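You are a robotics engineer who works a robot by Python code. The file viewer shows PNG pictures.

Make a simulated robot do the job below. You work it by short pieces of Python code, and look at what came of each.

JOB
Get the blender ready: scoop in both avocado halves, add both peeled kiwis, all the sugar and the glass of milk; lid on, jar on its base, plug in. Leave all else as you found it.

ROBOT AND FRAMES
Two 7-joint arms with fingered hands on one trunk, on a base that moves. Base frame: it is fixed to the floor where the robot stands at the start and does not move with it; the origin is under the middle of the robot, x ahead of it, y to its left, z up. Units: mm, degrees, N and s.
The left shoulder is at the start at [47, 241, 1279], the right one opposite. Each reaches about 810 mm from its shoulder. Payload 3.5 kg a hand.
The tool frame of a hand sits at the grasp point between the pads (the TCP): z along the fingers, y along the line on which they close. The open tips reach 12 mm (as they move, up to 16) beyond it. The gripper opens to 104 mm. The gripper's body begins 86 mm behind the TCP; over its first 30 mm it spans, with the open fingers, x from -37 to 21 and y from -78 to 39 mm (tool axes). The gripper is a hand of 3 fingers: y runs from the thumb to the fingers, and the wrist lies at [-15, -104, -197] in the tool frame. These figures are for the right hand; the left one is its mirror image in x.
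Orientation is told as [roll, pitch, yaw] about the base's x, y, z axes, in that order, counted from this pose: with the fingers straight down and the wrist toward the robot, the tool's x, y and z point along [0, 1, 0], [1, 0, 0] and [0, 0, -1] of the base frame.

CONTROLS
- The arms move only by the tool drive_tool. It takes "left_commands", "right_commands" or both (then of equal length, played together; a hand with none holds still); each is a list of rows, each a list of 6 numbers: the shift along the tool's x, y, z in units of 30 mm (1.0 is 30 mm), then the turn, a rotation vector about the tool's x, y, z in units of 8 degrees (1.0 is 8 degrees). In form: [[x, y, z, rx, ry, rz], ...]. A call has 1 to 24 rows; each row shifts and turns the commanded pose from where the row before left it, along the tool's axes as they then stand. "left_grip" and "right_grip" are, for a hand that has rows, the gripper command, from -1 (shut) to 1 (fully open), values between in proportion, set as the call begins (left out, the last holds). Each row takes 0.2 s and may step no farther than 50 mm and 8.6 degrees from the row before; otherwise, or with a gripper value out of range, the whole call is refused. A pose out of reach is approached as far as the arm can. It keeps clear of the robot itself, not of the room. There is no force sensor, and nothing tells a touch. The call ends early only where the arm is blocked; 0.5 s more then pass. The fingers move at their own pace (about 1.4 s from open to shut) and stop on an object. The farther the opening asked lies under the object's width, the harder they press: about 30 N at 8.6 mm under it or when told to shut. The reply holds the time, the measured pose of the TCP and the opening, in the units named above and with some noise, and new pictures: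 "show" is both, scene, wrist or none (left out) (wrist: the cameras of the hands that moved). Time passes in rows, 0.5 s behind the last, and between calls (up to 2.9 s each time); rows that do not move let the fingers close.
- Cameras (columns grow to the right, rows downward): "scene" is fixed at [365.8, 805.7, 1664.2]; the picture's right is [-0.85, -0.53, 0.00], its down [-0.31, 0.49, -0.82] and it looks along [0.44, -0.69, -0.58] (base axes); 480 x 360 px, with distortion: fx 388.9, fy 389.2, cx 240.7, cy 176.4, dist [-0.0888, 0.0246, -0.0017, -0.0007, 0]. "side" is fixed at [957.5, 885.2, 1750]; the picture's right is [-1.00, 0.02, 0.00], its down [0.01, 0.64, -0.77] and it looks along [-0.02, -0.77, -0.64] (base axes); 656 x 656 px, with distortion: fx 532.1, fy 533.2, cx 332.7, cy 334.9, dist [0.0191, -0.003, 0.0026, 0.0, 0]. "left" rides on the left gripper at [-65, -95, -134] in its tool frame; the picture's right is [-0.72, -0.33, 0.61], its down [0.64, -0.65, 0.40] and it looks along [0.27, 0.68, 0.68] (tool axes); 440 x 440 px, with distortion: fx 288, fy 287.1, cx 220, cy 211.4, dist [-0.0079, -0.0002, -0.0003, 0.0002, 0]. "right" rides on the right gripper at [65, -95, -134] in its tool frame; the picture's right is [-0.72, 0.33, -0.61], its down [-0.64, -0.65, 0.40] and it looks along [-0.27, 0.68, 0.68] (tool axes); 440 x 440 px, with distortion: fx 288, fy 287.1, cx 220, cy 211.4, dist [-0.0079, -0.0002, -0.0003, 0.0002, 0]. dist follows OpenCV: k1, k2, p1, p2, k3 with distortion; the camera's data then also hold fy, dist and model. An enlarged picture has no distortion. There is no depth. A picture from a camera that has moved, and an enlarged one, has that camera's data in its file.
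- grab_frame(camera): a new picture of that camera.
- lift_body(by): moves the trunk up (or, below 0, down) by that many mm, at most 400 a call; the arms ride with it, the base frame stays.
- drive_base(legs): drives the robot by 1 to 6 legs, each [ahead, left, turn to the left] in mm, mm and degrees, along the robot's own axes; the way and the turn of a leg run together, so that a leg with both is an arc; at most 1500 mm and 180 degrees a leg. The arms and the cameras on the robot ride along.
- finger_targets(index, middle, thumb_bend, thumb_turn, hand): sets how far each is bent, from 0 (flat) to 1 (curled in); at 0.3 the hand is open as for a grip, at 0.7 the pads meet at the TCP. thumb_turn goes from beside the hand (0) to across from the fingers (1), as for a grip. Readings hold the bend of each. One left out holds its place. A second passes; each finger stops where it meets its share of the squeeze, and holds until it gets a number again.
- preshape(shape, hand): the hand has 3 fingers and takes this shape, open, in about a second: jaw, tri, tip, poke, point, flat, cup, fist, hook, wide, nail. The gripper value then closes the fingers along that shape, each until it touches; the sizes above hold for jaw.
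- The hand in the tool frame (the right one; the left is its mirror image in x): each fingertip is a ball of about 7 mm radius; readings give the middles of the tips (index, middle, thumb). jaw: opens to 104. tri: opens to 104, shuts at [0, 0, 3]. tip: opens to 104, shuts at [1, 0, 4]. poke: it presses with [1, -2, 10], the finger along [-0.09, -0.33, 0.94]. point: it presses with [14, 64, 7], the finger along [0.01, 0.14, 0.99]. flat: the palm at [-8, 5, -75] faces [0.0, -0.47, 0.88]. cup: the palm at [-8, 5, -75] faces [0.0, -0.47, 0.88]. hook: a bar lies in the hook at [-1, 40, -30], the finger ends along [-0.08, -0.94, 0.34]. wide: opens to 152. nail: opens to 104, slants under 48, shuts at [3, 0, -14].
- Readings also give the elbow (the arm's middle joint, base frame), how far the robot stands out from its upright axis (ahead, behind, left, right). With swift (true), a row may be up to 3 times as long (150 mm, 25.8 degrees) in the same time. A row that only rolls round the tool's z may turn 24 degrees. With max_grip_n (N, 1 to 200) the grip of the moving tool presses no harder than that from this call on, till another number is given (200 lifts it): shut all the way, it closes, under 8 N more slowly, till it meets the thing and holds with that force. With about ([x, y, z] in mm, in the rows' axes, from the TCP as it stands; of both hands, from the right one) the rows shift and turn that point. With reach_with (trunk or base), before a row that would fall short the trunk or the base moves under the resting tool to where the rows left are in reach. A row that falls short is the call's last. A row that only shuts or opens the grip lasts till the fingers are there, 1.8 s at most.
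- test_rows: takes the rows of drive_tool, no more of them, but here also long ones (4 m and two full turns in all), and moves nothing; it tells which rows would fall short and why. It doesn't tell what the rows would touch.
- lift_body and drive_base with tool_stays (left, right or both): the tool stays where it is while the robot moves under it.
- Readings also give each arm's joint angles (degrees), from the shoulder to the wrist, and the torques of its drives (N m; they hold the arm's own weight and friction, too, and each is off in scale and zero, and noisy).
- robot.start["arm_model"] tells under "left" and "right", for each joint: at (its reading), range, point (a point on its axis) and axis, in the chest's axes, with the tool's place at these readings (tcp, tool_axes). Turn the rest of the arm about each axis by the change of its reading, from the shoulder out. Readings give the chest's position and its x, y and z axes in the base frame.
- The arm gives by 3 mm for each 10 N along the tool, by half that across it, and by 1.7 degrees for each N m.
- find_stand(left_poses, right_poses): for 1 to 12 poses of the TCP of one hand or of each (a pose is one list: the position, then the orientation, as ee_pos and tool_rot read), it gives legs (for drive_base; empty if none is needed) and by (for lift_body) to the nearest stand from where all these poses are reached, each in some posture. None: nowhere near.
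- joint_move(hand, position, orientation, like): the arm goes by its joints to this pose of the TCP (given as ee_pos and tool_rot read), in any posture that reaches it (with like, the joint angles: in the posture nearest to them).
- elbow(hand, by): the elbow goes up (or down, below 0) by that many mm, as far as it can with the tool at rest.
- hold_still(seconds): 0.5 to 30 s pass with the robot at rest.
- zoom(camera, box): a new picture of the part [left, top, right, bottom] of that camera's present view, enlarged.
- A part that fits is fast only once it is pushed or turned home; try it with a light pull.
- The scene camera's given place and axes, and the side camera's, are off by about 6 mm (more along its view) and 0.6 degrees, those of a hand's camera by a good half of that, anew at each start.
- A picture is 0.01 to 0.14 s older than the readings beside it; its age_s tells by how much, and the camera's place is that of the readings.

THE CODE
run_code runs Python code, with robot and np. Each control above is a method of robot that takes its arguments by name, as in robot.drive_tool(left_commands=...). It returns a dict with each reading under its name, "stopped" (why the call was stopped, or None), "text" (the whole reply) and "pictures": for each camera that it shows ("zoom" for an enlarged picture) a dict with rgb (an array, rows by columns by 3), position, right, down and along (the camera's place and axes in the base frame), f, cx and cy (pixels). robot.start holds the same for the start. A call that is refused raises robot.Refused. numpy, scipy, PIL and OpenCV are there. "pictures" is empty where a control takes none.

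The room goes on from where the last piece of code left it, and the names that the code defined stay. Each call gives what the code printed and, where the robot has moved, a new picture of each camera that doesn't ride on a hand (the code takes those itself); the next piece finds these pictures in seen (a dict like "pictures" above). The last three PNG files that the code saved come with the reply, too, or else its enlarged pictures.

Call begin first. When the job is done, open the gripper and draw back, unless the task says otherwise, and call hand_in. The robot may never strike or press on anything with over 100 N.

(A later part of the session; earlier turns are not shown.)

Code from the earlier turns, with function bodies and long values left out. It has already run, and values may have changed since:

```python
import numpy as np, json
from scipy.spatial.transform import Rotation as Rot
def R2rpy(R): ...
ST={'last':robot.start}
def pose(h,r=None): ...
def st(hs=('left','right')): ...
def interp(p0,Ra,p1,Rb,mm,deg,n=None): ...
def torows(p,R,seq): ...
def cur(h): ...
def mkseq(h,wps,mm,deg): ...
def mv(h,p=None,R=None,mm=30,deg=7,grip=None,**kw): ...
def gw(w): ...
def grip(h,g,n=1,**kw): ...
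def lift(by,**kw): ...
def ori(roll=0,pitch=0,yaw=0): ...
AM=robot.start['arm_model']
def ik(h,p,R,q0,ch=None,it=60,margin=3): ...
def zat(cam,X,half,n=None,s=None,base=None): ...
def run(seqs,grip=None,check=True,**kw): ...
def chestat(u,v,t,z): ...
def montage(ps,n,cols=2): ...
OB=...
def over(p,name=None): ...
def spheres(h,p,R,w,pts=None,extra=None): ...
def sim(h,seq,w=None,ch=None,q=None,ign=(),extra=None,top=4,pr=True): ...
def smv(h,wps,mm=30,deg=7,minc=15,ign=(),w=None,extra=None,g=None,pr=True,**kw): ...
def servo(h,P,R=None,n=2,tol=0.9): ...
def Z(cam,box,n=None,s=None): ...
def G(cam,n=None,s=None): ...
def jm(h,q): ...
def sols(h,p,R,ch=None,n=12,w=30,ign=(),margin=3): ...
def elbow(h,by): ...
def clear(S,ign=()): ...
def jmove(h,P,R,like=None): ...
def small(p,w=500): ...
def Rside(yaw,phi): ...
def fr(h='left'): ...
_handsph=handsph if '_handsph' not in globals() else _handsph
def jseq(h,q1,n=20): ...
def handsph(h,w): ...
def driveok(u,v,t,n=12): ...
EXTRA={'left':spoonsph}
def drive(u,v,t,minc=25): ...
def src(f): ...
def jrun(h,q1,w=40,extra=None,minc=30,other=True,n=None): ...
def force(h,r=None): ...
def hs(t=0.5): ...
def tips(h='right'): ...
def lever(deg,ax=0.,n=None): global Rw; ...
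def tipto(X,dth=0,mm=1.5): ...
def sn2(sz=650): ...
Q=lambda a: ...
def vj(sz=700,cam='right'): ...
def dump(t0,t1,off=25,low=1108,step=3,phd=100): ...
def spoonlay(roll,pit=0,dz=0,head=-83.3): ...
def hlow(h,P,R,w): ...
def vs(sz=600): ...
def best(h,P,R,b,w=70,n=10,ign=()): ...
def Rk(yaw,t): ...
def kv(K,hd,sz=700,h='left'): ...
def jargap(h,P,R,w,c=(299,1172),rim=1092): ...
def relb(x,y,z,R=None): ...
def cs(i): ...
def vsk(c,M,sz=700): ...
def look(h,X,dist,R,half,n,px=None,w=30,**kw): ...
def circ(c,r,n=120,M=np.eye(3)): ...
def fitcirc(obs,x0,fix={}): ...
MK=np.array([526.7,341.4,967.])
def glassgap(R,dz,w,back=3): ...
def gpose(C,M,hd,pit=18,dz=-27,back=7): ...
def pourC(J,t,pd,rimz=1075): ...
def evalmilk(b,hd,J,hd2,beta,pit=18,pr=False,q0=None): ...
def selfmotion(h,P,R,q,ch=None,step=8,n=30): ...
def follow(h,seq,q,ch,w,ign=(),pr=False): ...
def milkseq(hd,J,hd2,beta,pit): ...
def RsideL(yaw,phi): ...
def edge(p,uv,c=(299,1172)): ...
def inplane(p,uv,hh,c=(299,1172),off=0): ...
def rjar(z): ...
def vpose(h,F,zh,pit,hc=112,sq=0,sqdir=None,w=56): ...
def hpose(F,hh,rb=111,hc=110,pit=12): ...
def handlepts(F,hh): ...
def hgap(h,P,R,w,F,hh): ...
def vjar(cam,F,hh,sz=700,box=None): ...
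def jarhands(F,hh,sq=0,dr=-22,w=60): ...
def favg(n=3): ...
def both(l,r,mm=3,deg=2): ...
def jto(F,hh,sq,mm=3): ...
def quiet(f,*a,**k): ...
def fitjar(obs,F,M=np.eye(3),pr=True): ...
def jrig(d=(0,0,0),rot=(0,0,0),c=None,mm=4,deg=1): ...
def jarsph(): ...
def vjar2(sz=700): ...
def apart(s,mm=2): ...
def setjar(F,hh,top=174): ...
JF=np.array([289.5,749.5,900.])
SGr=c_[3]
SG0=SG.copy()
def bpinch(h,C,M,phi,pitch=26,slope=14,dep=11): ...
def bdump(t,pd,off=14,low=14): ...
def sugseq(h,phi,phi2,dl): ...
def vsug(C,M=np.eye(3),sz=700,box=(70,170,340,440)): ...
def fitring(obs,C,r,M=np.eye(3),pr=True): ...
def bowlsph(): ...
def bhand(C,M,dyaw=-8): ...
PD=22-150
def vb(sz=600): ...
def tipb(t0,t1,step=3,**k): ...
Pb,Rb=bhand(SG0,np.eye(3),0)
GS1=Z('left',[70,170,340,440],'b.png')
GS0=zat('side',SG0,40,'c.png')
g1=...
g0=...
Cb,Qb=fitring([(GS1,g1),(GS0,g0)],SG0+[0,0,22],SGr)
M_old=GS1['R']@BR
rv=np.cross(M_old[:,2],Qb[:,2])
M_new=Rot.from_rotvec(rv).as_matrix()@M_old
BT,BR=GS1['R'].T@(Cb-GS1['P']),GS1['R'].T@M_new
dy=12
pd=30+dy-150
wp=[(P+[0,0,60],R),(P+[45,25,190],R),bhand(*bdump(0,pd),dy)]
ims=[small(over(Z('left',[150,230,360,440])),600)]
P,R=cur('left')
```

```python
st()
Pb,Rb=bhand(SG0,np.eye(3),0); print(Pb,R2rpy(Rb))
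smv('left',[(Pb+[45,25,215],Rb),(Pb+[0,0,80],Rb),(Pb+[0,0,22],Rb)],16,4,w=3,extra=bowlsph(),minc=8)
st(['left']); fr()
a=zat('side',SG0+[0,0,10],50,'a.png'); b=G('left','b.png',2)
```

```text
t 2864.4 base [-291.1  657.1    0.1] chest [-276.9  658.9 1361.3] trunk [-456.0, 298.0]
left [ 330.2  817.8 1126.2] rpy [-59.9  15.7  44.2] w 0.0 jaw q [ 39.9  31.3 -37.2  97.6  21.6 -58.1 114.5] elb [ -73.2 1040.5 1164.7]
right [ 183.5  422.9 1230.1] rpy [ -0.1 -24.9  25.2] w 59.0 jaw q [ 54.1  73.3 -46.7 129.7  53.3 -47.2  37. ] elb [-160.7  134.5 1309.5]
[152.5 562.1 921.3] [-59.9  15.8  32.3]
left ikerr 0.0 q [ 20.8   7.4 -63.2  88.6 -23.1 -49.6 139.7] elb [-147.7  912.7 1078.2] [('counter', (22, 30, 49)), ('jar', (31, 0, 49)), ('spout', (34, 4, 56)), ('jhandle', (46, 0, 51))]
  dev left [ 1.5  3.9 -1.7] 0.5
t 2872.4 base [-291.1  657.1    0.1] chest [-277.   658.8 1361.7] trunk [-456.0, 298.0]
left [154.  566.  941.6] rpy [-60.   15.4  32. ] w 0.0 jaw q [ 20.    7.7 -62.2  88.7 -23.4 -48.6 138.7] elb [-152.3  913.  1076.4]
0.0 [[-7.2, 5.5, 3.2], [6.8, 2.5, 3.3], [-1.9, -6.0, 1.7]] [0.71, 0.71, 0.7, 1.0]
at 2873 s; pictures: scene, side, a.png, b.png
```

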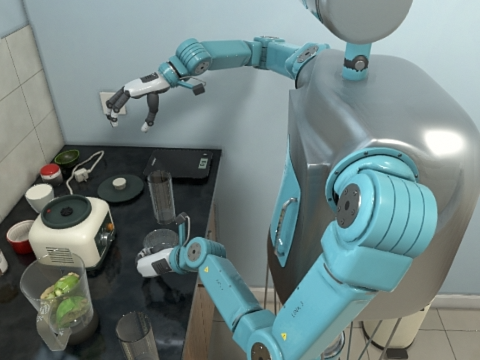

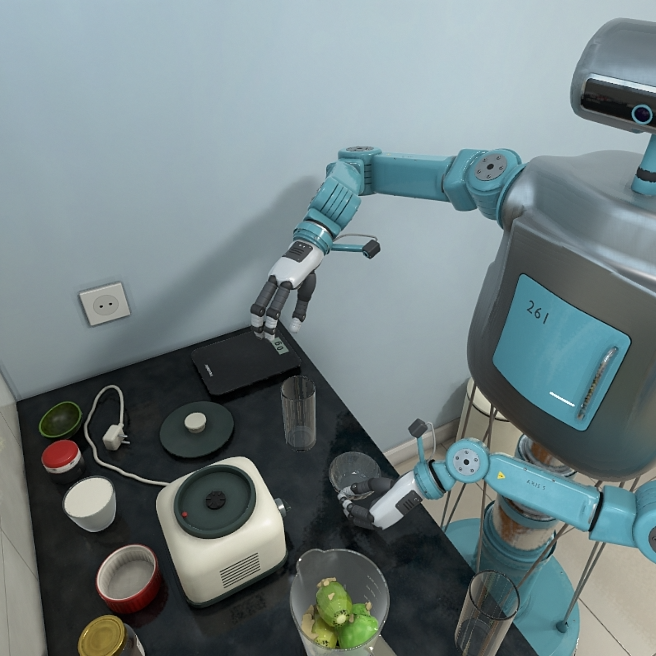

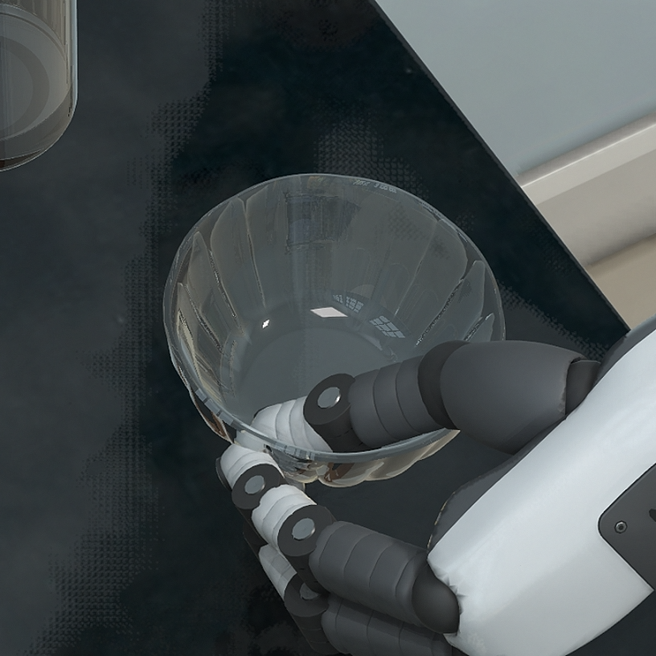

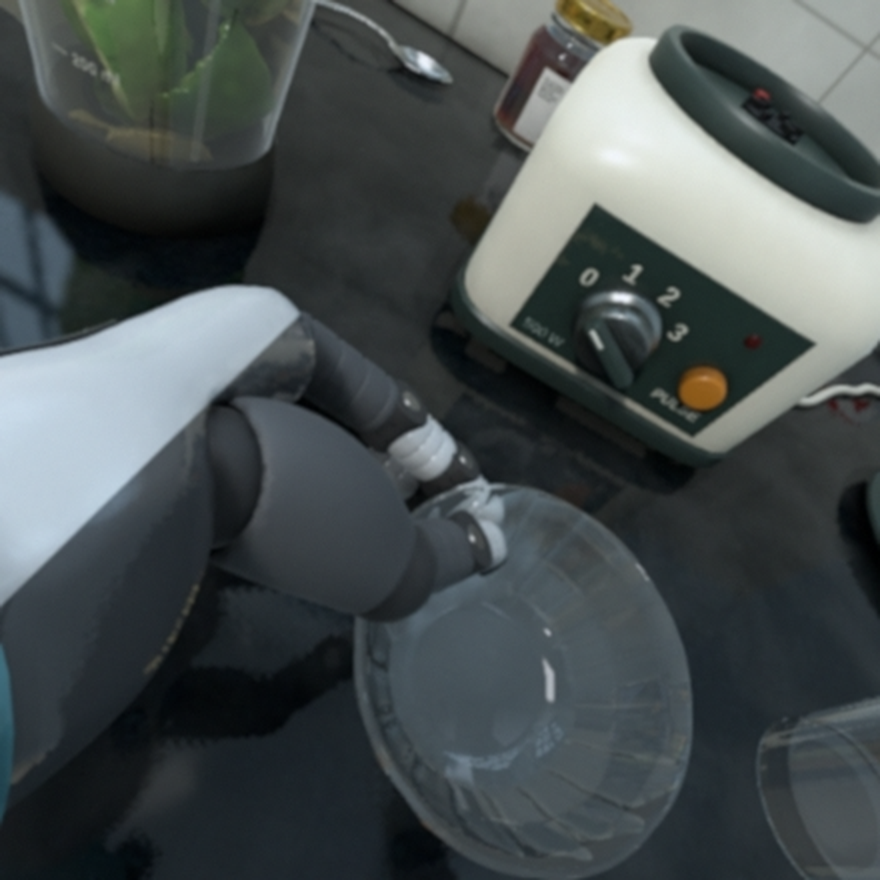

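```python
hs(0.5); print(pose('left')[0], cur('left')[0])
for dz in (12,6,3,1.5):
    mv('left',Pb+[0,0,dz],Rb,6,3); p,R=pose('left'); print(dz,p-Pb,R2rpy(R),ST['last']['left_fingertips'])
a=zat('side',SG0+[0,0,0],50,'a.png')
```

```text
[153.8 565.7 942. ] [152.5 562.1 943.3]
  dev left [-1.4  2.9 -0.2] 0.5
12 [-1.4  2.9 11.8] [-60.   15.4  32. ] [[-7.2, 5.5, 3.2], [6.8, 2.5, 3.3], [-1.9, -6.0, 1.7]]
6 [-0.4  2.1  5.3] [-59.9  15.4  32.1] [[-7.2, 5.5, 3.2], [6.8, 2.5, 3.3], [-1.9, -6.0, 1.7]]
  dev left [-0.3  3.4  0.3] 0.4
3 [-0.3  3.4  3.3] [-59.9  15.4  32.1] [[-7.2, 5.5, 3.2], [6.8, 2.5, 3.3], [-1.9, -6.0, 1.7]]
1.5 [-0.3  2.1  2.2] [-59.9  15.5  32.1] [[-7.2, 5.5, 3.2], [6.8, 2.5, 3.3], [-1.9, -6.0, 1.7]]
at 2876 s; pictures: scene, side, a.png
```

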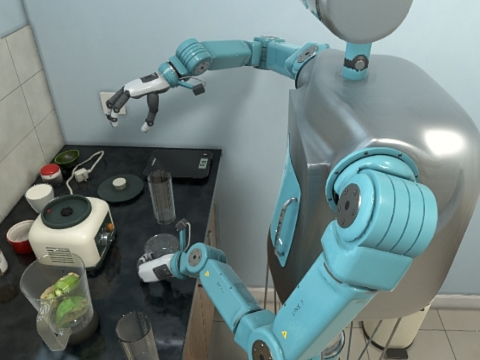

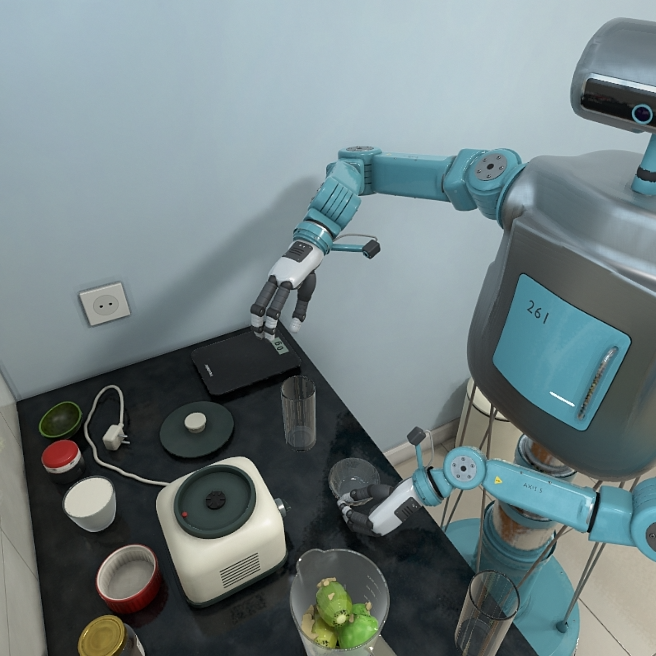

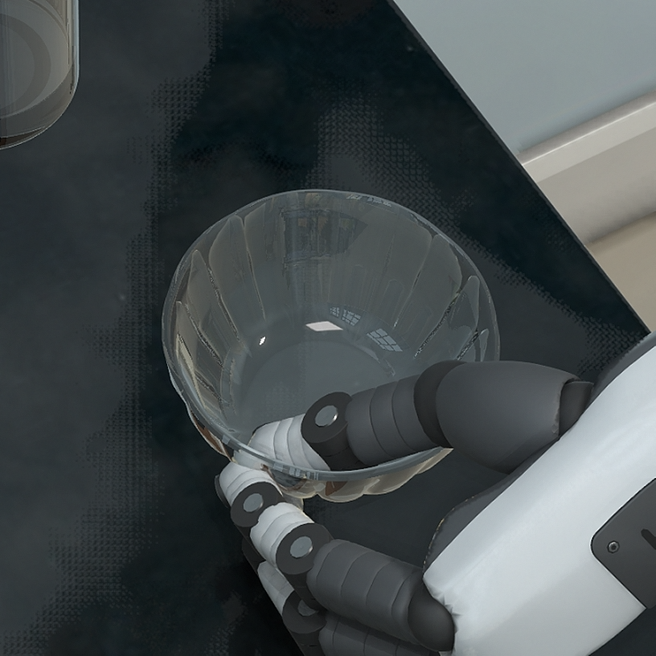

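```python
mv('left',Pb+[0,0,-0.3],Rb,6,3); p,R=pose('left'); print(p-Pb,R2rpy(R),ST['last']['left_fingertips'])
grip('left',gw(6),2); fr(); a=zat('side',SG0+[0,0,0],50,'a.png')
grip('left',gw(16),2); fr(); p,R=pose('left'); print(p-Pb,R2rpy(R)); b=zat('side',SG0+[0,0,0],50,'b.png')
```

```text
[ 0.   1.9 -0. ] [-59.9  15.5  32.1] [[-7.2, 5.5, 3.2], [6.8, 2.5, 3.3], [-1.9, -6.0, 1.7]]
6.6 [[-6.4, 10.0, 3.4], [10.7, 9.7, 3.4], [0.8, -13.4, 4.1]] [0.68, 0.69, 0.68, 1.0]
16.8 [[-6.5, 14.6, 3.4], [10.5, 15.8, 2.7], [-0.1, -16.2, 3.2]] [0.64, 0.64, 0.64, 1.0]
[0.2 1.1 1. ] [-59.9  15.4  32.1]
at 2879 s; pictures: scene, side, a.png, b.png
```

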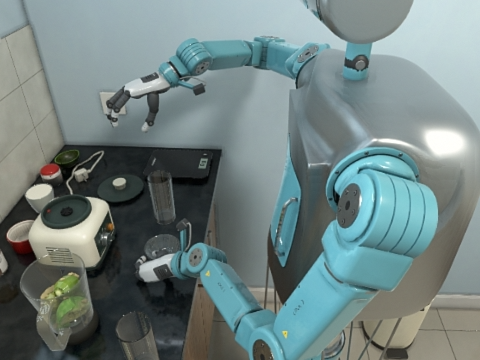

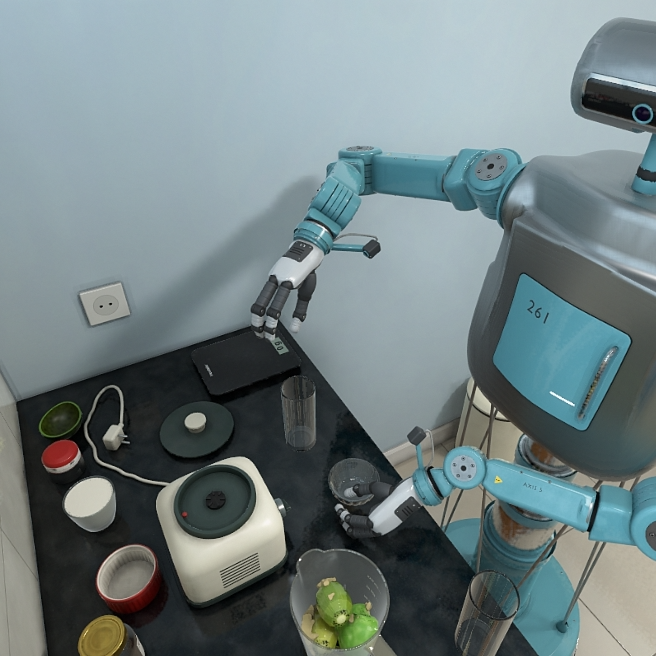

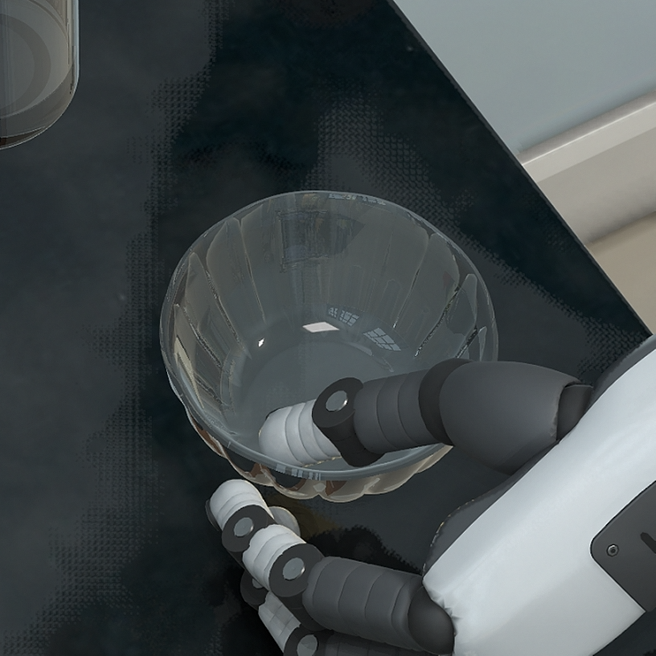

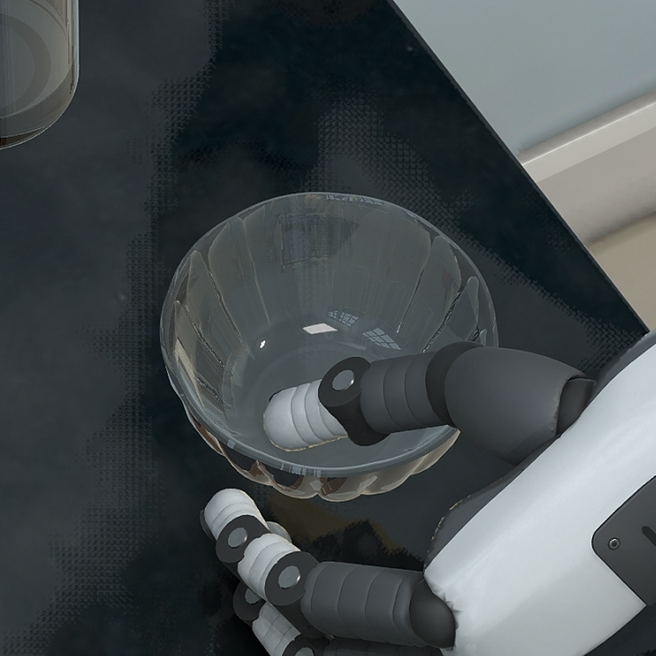

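```python
o=Pb-SG0; o[2]=0; o/=np.linalg.norm(o); print(o)
mv('left',Pb+o*5+[0,0,14],Rb,6,3); a=zat('side',SG0+[0,0,0],50,'a.png')
mv('left',Pb+o*10+[0,0,45],Rb,8,3); b=zat('side',SG0+[0,0,0],50,'b.png'); fr()
EXTRA.pop('left',None)
mv('left',Pb+o*10+[0,0,110],Rb,16,3); c=zat('side',SG0+[0,0,0],50,'c.png')
OB['sugar']=[119.9,540.9,47,940]
```

```text
[0.8 0.5 0. ]
16.0 [[-6.5, 14.6, 3.4], [10.5, 15.8, 4.1], [-0.1, -16.2, 3.2]] [0.64, 0.63, 0.64, 1.0]
at 2883 s; pictures: scene, side, a.png, b.png, c.png
```

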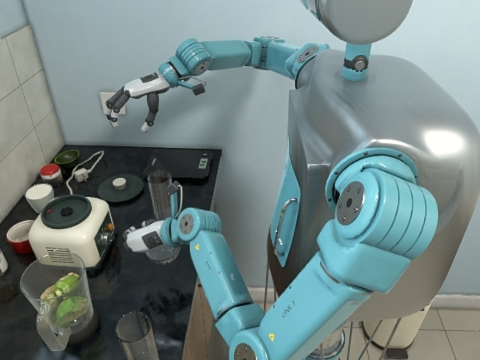

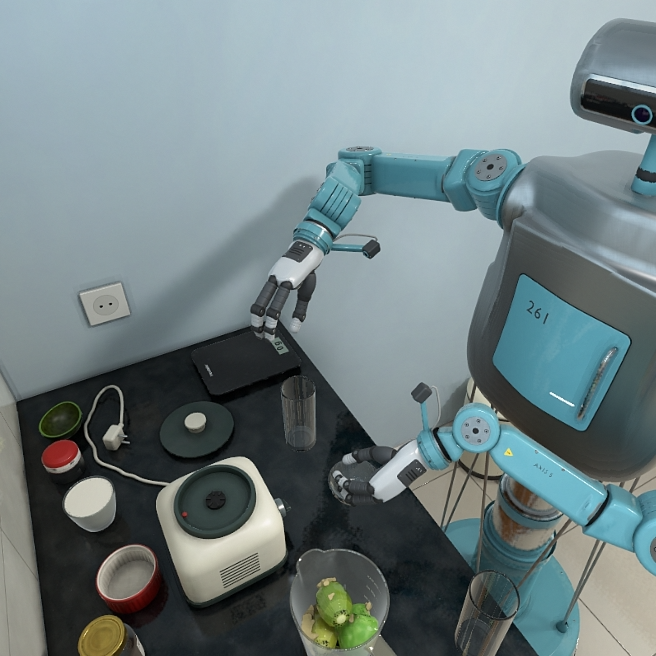

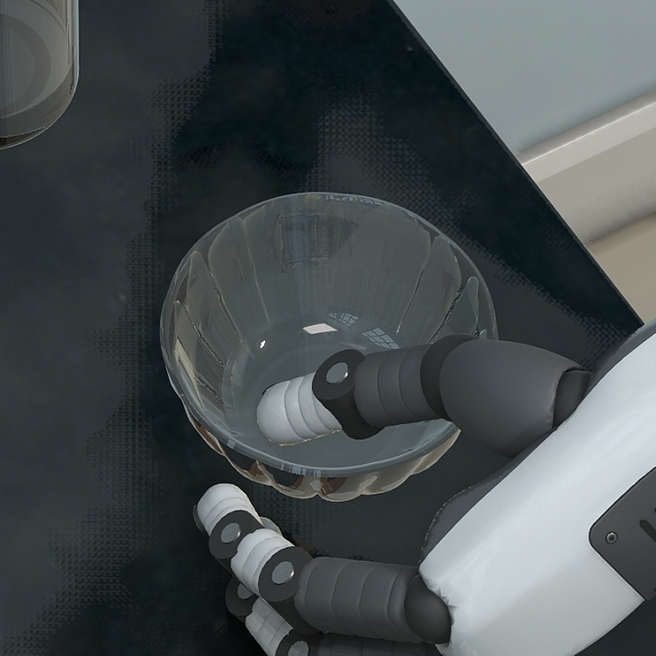

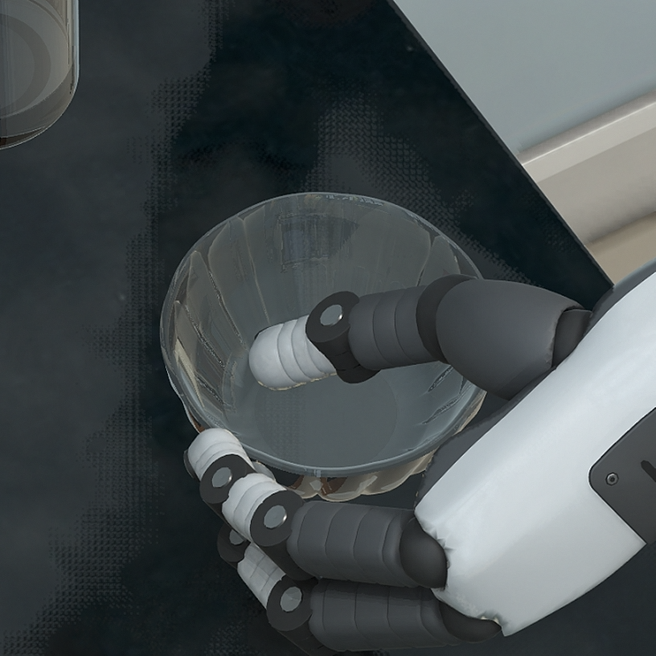

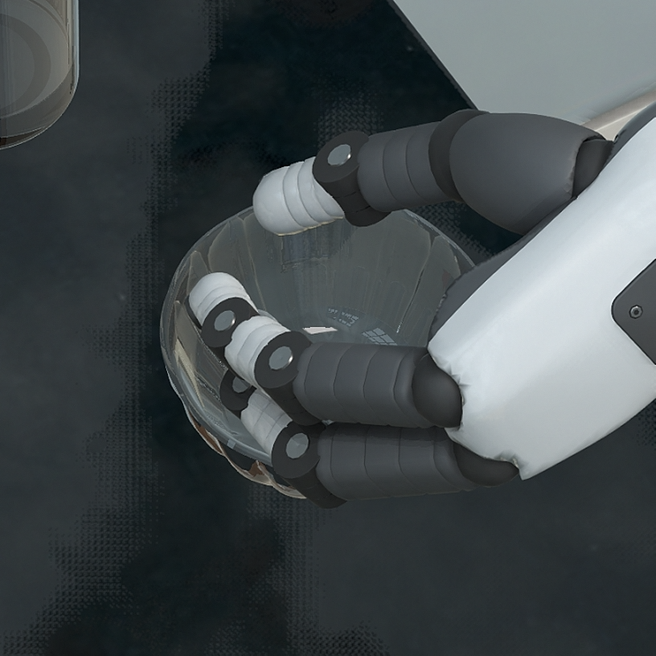

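```python
P,R=cur('left')
smv('left',[(P+[0,20,170],R)],25,6,w=16,minc=15)
st(['left'])
a=zat('side',JF+[0,0,130],70,'a.png'); b=Z('side',[220,440,480,656],'b.png')
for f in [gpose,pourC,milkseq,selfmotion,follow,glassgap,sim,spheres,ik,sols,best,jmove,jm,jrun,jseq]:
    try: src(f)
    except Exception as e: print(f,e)
```

```text
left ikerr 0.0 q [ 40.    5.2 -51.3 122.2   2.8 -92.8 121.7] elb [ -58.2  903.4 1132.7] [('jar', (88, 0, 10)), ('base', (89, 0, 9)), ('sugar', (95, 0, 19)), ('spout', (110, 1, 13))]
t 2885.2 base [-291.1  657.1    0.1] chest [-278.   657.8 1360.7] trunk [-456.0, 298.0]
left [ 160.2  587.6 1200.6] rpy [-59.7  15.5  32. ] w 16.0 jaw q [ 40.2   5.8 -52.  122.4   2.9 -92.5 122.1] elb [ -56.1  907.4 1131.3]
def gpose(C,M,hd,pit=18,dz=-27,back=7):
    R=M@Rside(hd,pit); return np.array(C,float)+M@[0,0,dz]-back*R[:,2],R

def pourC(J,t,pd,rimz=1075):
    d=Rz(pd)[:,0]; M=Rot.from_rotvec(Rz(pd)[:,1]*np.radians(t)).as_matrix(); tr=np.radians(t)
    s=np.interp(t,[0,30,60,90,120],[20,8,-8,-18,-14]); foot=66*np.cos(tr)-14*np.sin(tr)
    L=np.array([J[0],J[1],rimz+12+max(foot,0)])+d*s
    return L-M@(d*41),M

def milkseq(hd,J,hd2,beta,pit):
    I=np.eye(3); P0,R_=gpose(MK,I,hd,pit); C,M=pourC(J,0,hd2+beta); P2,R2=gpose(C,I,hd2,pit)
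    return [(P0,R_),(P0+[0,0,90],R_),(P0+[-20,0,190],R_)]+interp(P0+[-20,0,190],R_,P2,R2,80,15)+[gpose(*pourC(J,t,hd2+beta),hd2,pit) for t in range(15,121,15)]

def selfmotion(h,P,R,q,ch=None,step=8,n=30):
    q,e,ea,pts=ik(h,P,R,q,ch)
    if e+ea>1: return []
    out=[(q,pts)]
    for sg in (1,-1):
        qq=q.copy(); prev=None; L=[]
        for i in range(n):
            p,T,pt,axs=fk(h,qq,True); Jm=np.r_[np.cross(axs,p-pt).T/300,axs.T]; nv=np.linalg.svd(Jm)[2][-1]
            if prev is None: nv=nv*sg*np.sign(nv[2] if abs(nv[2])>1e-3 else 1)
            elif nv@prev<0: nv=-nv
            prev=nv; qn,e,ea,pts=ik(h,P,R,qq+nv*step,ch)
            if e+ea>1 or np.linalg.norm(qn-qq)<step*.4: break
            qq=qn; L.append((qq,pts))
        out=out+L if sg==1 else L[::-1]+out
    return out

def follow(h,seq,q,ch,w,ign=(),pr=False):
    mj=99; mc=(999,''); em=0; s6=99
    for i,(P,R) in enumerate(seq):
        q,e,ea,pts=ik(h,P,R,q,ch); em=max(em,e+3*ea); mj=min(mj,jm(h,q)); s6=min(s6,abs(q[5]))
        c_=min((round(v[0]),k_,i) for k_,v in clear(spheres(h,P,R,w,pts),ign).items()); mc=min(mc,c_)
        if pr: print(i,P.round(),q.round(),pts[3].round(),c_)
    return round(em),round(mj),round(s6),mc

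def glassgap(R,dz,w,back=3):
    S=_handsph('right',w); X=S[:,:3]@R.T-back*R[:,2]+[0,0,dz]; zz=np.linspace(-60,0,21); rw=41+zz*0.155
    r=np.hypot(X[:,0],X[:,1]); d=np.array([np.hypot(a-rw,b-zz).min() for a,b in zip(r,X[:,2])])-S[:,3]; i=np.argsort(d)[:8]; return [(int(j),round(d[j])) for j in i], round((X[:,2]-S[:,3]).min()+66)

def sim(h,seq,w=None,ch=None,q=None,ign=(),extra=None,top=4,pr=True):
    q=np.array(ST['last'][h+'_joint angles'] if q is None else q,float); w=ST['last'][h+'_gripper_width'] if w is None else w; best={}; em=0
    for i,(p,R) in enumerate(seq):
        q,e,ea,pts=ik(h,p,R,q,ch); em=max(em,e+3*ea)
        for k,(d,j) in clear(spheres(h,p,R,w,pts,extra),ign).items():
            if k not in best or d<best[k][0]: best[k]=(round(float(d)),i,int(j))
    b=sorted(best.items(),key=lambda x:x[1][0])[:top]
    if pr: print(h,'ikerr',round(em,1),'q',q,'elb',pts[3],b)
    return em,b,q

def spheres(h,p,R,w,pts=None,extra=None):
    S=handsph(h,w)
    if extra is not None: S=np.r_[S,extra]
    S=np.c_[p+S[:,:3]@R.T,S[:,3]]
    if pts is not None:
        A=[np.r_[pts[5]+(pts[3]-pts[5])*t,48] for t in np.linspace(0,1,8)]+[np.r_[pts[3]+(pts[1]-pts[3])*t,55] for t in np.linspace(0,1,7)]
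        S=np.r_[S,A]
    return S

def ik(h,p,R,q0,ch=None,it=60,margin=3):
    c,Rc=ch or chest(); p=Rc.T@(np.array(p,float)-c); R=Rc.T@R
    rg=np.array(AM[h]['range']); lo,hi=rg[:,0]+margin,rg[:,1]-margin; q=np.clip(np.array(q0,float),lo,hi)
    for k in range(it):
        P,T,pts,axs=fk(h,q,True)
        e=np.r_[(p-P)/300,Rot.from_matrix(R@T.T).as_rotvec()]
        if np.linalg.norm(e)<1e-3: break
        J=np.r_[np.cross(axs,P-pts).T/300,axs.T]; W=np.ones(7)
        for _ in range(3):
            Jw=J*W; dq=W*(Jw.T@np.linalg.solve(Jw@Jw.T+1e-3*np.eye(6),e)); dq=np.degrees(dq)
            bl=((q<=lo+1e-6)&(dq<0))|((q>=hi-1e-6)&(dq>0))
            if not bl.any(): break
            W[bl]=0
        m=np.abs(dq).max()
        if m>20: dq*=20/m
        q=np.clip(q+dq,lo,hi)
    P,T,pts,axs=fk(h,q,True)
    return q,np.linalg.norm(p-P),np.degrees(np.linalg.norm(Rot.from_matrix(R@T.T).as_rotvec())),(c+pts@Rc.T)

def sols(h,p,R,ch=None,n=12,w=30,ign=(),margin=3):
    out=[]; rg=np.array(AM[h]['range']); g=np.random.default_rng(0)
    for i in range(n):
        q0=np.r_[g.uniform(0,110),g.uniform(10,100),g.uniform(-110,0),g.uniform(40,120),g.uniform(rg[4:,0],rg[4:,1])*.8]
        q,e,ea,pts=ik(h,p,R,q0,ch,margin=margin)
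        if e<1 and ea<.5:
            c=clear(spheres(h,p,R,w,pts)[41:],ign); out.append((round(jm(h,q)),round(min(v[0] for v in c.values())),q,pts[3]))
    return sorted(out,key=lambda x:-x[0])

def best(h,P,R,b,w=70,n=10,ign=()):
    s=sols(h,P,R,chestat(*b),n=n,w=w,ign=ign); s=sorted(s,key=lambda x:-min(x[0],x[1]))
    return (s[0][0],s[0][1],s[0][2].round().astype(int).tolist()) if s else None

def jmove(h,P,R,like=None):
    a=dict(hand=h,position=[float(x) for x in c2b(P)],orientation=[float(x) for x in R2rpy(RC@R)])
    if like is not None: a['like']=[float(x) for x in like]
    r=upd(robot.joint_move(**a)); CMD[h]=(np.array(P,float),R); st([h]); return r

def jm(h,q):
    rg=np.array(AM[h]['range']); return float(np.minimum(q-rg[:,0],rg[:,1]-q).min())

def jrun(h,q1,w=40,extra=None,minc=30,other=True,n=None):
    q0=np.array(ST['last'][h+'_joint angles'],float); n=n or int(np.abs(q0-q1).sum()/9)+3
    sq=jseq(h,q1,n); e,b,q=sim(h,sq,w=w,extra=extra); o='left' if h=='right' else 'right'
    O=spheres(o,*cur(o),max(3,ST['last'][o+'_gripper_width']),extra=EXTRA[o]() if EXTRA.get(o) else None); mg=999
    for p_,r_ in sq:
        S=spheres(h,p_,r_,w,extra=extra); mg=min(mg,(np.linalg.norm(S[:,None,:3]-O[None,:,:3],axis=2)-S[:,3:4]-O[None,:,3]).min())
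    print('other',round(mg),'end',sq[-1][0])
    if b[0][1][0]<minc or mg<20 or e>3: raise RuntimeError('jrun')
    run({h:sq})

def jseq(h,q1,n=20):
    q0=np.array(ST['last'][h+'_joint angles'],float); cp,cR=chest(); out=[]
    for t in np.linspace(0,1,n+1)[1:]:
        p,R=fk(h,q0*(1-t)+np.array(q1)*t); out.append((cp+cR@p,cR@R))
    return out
at 2885 s; pictures: scene, side, a.png, b.png
```

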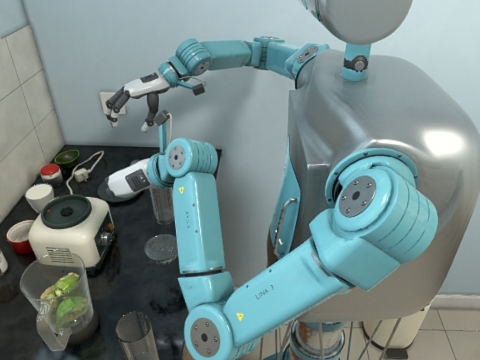

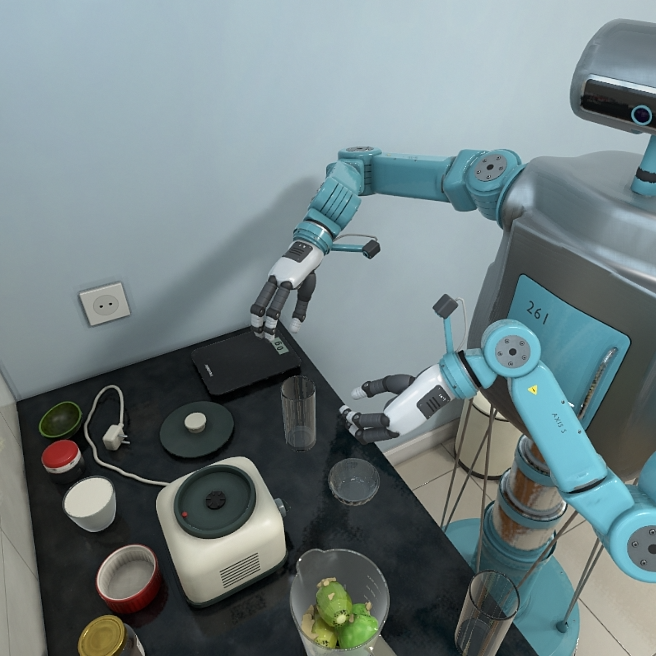

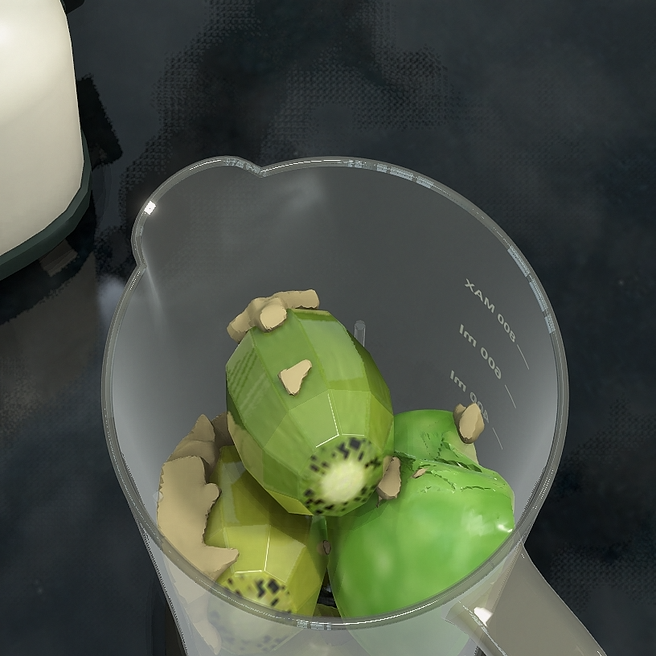

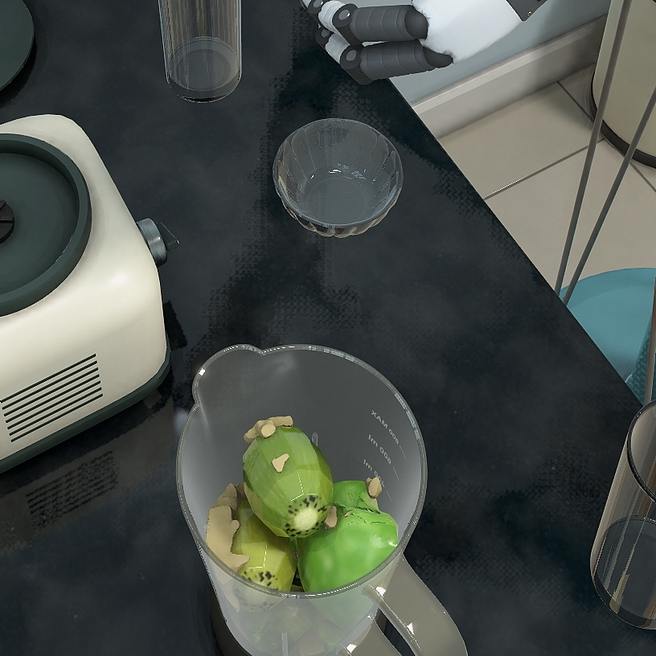

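```python
a=zat('side',MK+[0,0,-25],42,'a.png'); b=zat('scene',MK+[0,0,-25],36,'b.png')
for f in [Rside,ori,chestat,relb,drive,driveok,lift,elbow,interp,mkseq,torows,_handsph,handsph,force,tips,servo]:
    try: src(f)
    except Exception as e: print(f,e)
print(AM['right']['range'])
```

```text
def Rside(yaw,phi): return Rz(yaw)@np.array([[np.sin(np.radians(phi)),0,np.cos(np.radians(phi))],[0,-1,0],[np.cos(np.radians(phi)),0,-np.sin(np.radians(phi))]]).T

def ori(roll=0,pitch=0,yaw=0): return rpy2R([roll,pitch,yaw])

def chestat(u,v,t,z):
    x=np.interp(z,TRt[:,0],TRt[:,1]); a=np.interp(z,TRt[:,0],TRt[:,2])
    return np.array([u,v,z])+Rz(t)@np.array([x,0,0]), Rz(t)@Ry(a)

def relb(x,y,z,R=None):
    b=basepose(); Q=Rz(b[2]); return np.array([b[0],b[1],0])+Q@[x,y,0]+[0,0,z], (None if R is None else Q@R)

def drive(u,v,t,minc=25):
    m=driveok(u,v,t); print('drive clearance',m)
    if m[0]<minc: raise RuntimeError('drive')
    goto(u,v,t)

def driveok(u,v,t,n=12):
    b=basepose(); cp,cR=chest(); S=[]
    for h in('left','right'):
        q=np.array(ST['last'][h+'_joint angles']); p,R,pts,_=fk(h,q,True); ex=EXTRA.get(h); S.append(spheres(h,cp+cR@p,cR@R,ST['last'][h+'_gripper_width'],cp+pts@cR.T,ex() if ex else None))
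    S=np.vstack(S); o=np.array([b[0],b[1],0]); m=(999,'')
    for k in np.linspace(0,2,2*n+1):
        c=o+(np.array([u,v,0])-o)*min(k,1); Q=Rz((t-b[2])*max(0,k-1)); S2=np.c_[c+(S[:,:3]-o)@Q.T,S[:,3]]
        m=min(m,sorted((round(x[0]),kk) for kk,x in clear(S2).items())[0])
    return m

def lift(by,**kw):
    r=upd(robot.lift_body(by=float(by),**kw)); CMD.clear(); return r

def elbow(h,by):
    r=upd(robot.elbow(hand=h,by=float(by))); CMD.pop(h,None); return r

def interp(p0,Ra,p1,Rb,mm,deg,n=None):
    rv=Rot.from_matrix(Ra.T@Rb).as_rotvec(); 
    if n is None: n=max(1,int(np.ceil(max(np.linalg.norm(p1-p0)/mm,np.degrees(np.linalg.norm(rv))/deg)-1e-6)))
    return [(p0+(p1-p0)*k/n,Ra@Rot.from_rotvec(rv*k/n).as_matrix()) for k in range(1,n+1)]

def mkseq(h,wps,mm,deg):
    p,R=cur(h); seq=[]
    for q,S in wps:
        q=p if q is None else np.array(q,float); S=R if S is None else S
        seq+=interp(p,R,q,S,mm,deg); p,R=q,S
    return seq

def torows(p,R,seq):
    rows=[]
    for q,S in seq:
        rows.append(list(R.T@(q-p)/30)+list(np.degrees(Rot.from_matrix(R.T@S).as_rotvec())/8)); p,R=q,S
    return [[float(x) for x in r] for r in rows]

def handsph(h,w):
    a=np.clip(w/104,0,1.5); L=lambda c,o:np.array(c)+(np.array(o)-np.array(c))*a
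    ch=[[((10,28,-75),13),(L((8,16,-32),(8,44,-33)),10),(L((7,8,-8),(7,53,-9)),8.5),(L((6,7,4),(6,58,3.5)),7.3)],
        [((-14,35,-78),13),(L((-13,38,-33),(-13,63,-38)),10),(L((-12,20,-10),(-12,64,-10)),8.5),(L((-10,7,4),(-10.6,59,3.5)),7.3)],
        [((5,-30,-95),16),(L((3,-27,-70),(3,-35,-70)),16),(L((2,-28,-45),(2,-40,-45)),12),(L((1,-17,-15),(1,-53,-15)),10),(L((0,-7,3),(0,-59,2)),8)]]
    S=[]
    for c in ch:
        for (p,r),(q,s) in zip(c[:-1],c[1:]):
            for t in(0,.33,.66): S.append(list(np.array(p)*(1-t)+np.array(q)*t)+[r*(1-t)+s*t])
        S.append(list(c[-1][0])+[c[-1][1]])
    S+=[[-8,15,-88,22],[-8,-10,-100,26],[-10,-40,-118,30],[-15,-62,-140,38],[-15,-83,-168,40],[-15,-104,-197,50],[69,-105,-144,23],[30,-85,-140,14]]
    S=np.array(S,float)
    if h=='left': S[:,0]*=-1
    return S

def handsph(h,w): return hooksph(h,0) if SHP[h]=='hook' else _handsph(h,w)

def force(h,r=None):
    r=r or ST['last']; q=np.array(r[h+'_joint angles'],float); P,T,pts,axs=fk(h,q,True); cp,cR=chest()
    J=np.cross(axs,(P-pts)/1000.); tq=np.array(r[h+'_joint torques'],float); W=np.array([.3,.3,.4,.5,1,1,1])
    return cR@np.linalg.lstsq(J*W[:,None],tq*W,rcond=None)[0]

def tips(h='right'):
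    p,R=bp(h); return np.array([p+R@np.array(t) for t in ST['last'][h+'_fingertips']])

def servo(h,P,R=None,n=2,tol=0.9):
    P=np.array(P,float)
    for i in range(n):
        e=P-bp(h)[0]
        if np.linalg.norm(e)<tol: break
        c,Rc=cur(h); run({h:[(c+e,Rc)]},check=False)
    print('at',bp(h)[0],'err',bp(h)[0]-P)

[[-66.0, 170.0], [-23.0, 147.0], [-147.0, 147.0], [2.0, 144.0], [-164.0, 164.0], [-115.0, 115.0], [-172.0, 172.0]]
at 2885 s; pictures: a.png, b.png
```

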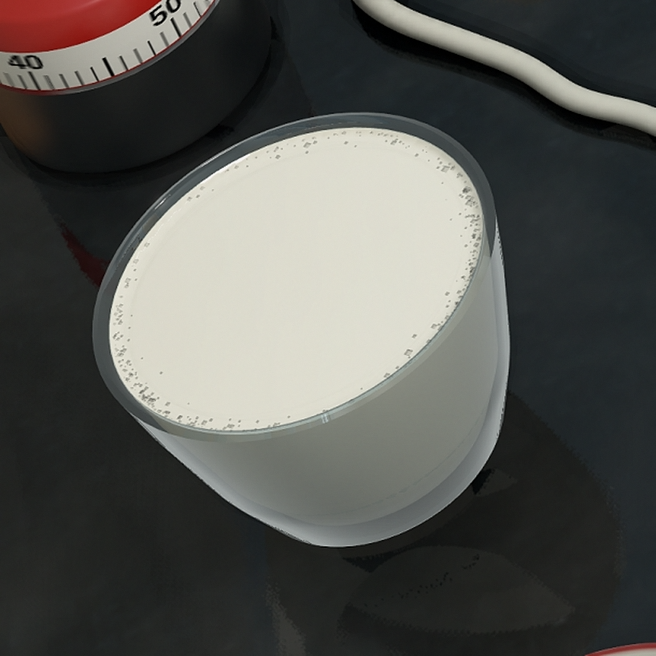

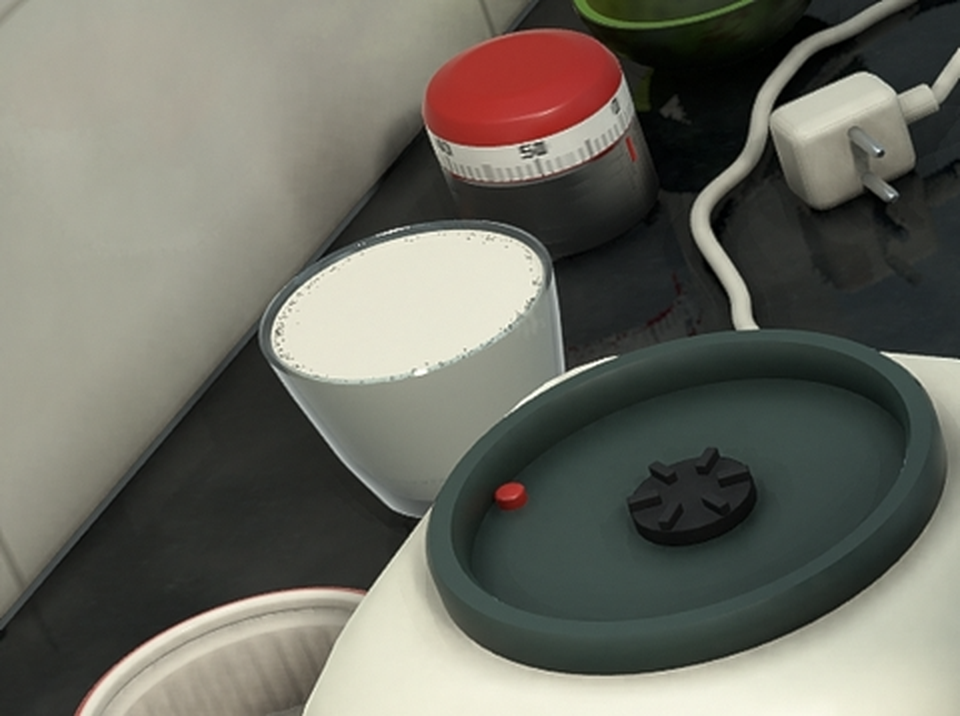

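```python
import itertools,time
t0=time.time()
J2=JF[:2]
def evalplan(b,hd,pit,hd2,beta,q0=np.array([5,22,44,63,3,-10,86.])):
    ch=chestat(*b); seq=milkseq(hd,J2,hd2,beta,pit); out=[]
    for q,pts in selfmotion('right',*seq[0],q0,ch,step=10,n=14):
        r=follow('right',seq,q,ch,80,ign=('milk','jar','spout'))
        out.append((r,q.round().astype(int).tolist(),pts[3].round().astype(int).tolist()))
    return out
for r in evalplan((-297,404,56,1360),45,25,70,45): print(r)
print(time.time()-t0)
```

```text
((0, 3, 20, (22, 'timer', 0)), [-6, 39, 15, 63, -44, -20, 169], [81, 184, 1128])
((0, 6, 19, (22, 'timer', 0)), [-6, 38, 17, 63, -44, -19, 166], [78, 188, 1124])
((0, 10, 17, (22, 'timer', 0)), [-5, 35, 21, 63, -41, -17, 158], [71, 196, 1116])
((0, 11, 15, (22, 'timer', 0)), [-3, 33, 25, 63, -38, -15, 150], [66, 204, 1110])
((0, 12, 13, (22, 'timer', 0)), [-2, 31, 28, 63, -34, -13, 142], [62, 212, 1105])
((0, 13, 12, (22, 'timer', 0)), [-1, 29, 31, 63, -29, -12, 134], [59, 219, 1101])
((0, 15, 11, (17, 'glassB', 8)), [0, 27, 34, 63, -24, -11, 126], [57, 225, 1098])
((0, 18, 11, (13, 'glassB', 9)), [1, 26, 36, 63, -19, -11, 118], [55, 231, 1095])
((0, 21, 10, (10, 'glassB', 10)), [2, 25, 38, 63, -14, -10, 110], [53, 237, 1093])
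((0, 24, 10, (12, 'glassB', 11)), [3, 24, 40, 63, -8, -10, 102], [51, 242, 1091])
((0, 26, 10, (21, 'glassB', 12)), [4, 23, 42, 63, -2, -10, 94], [50, 247, 1089])
((0, 19, 10, (22, 'timer', 0)), [5, 22, 44, 63, 3, -10, 86], [49, 253, 1088])
((0, 13, 10, (22, 'timer', 0)), [6, 21, 45, 63, 9, -10, 78], [48, 258, 1087])
((0, 7, 10, (22, 'timer', 0)), [7, 20, 47, 63, 14, -10, 70], [48, 264, 1085])
((0, 3, 11, (22, 'timer', 0)), [8, 19, 50, 63, 20, -11, 62], [47, 270, 1084])
((0, 3, 12, (19, 'glassB', 1)), [9, 18, 52, 63, 25, -12, 54], [47, 277, 1084])
((0, 3, 12, (9, 'glassB', 1)), [11, 17, 54, 63, 30, -12, 46], [47, 284, 1083])
((0, 3, 14, (2, 'glassB', 1)), [12, 16, 57, 63, 34, -14, 38], [47, 293, 1083])
((0, 3, 15, (-1, 'glassB', 1)), [14, 15, 61, 63, 38, -15, 30], [48, 303, 1083])
((0, 3, 17, (-2, 'glassB', 1)), [17, 14, 65, 63, 42, -17, 22], [49, 315, 1084])
((0, 3, 19, (-6, 'glassB', 0)), [20, 12, 69, 63, 44, -19, 14], [52, 327, 1086])
((0, 3, 22, (-14, 'glassB', 0)), [23, 11, 74, 63, 45, -22, 7], [55, 341, 1090])
((0, 3, 24, (-20, 'glassB', 0)), [26, 11, 80, 63, 45, -24, 0], [61, 355, 1095])
((0, 3, 27, (-21, 'glassB', 0)), [30, 10, 86, 63, 45, -27, -6], [67, 368, 1102])
((0, 3, 30, (-17, 'glassB', 0)), [34, 10, 92, 63, 44, -30, -13], [75, 381, 1110])
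((0, 3, 33, (-13, 'glassB', 0)), [38, 10, 98, 63, 42, -33, -19], [84, 392, 1120])
2.2346689701080322
at 2885 s; pictures: none, as the robot has not moved
```

```python
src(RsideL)
def gposeh(h,C,M,hd,pit,dz=-27,back=7):
    R=M@(Rside(hd,pit) if h=='right' else RsideL(hd,pit)); return np.array(C,float)+M@[0,0,dz]-back*R[:,2],R
def milkseq2(h,hd,hd2,beta,pit,tmax=120):
    I=np.eye(3); P0,R_=gposeh(h,MK,I,hd,pit); C,M=pourC(J2,0,hd2+beta); P2,R2=gposeh(h,C,I,hd2,pit)
    return [(P0,R_),(P0+[0,0,90],R_),(P0+[-20,0,190],R_)]+interp(P0+[-20,0,190],R_,P2,R2,110,20)+[gposeh(h,*pourC(J2,t,hd2+beta),hd2,pit) for t in range(20,tmax+1,20)]
def score(h,x,q0):
    u,v,t,z,hd,pit,hd2,beta=x; ch=chestat(u,v,t,z); seq=milkseq2(h,hd,hd2,beta,pit); q=np.array(q0,float); mj=99; mc=(999,'',0); s6=99; qs=None; big=0
    for i,(P,R) in enumerate(seq):
        qn,e,ea,pts=ik(h,P,R,q,ch,it=25)
        if e+3*ea>2: return -1-(len(seq)-i)*.1,None
        if i==0: qs=qn
        elif i<len(seq)-4: big=max(big,np.abs(qn-q).max())
        q=qn; mj=min(mj,jm(h,q))
        if i<len(seq)-4: s6=min(s6,abs(q[5]))
        S=spheres(h,P,R,80,pts); c=clear(S[41:],('milk',)); c_=min((v_[0],k_,i) for k_,v_ in c.items())
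        c2=min((v_[0]+18,k_,i) for k_,v_ in clear(S[:41],('milk','counter')).items()); mc=min(mc,c_,c2)
    return min(mc[0]/45,mj/18,(s6+8)/30,1.3),(round(mc[0]),mc[1:],round(mj),round(s6),round(big),qs.round().astype(int).tolist())
print(score('right',[-297,404,56,1360,45,25,70,45],[5,22,44,63,3,-10,86]))
for pit in (18,25,32,40,48): print(pit,glassgap(Rside(0,pit),-27,72,7))
print(ST['last']['text'])
```

```text
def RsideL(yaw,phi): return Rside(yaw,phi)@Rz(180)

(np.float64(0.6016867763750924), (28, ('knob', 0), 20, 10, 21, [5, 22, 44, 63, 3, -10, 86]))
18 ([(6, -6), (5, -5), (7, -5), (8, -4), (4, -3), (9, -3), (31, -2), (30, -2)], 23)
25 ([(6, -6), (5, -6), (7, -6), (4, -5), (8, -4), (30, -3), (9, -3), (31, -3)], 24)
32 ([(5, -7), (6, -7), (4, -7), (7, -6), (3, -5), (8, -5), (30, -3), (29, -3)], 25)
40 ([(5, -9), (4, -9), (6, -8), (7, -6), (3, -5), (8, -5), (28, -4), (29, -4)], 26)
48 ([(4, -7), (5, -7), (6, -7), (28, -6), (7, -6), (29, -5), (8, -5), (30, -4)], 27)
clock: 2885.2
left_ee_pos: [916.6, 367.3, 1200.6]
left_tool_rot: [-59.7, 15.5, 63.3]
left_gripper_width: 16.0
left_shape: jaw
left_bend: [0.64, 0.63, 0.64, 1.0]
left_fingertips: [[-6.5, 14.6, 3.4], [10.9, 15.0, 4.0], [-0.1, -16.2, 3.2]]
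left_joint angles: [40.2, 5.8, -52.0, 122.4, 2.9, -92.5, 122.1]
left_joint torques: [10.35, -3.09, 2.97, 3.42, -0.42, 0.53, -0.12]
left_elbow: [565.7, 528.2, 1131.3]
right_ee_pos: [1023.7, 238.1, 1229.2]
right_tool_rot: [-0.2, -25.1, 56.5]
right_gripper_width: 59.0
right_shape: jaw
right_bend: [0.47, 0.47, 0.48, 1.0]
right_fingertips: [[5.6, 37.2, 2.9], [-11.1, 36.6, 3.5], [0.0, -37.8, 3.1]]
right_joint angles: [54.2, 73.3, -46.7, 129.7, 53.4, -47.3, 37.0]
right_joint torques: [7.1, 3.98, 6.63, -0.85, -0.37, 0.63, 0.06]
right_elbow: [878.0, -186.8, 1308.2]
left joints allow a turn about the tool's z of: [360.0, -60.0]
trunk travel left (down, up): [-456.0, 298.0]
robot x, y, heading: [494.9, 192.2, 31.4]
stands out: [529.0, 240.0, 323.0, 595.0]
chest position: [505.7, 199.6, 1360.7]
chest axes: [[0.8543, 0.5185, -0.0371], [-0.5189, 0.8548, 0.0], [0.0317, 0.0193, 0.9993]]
at 2885 s; pictures: none, as the robot has not moved
```

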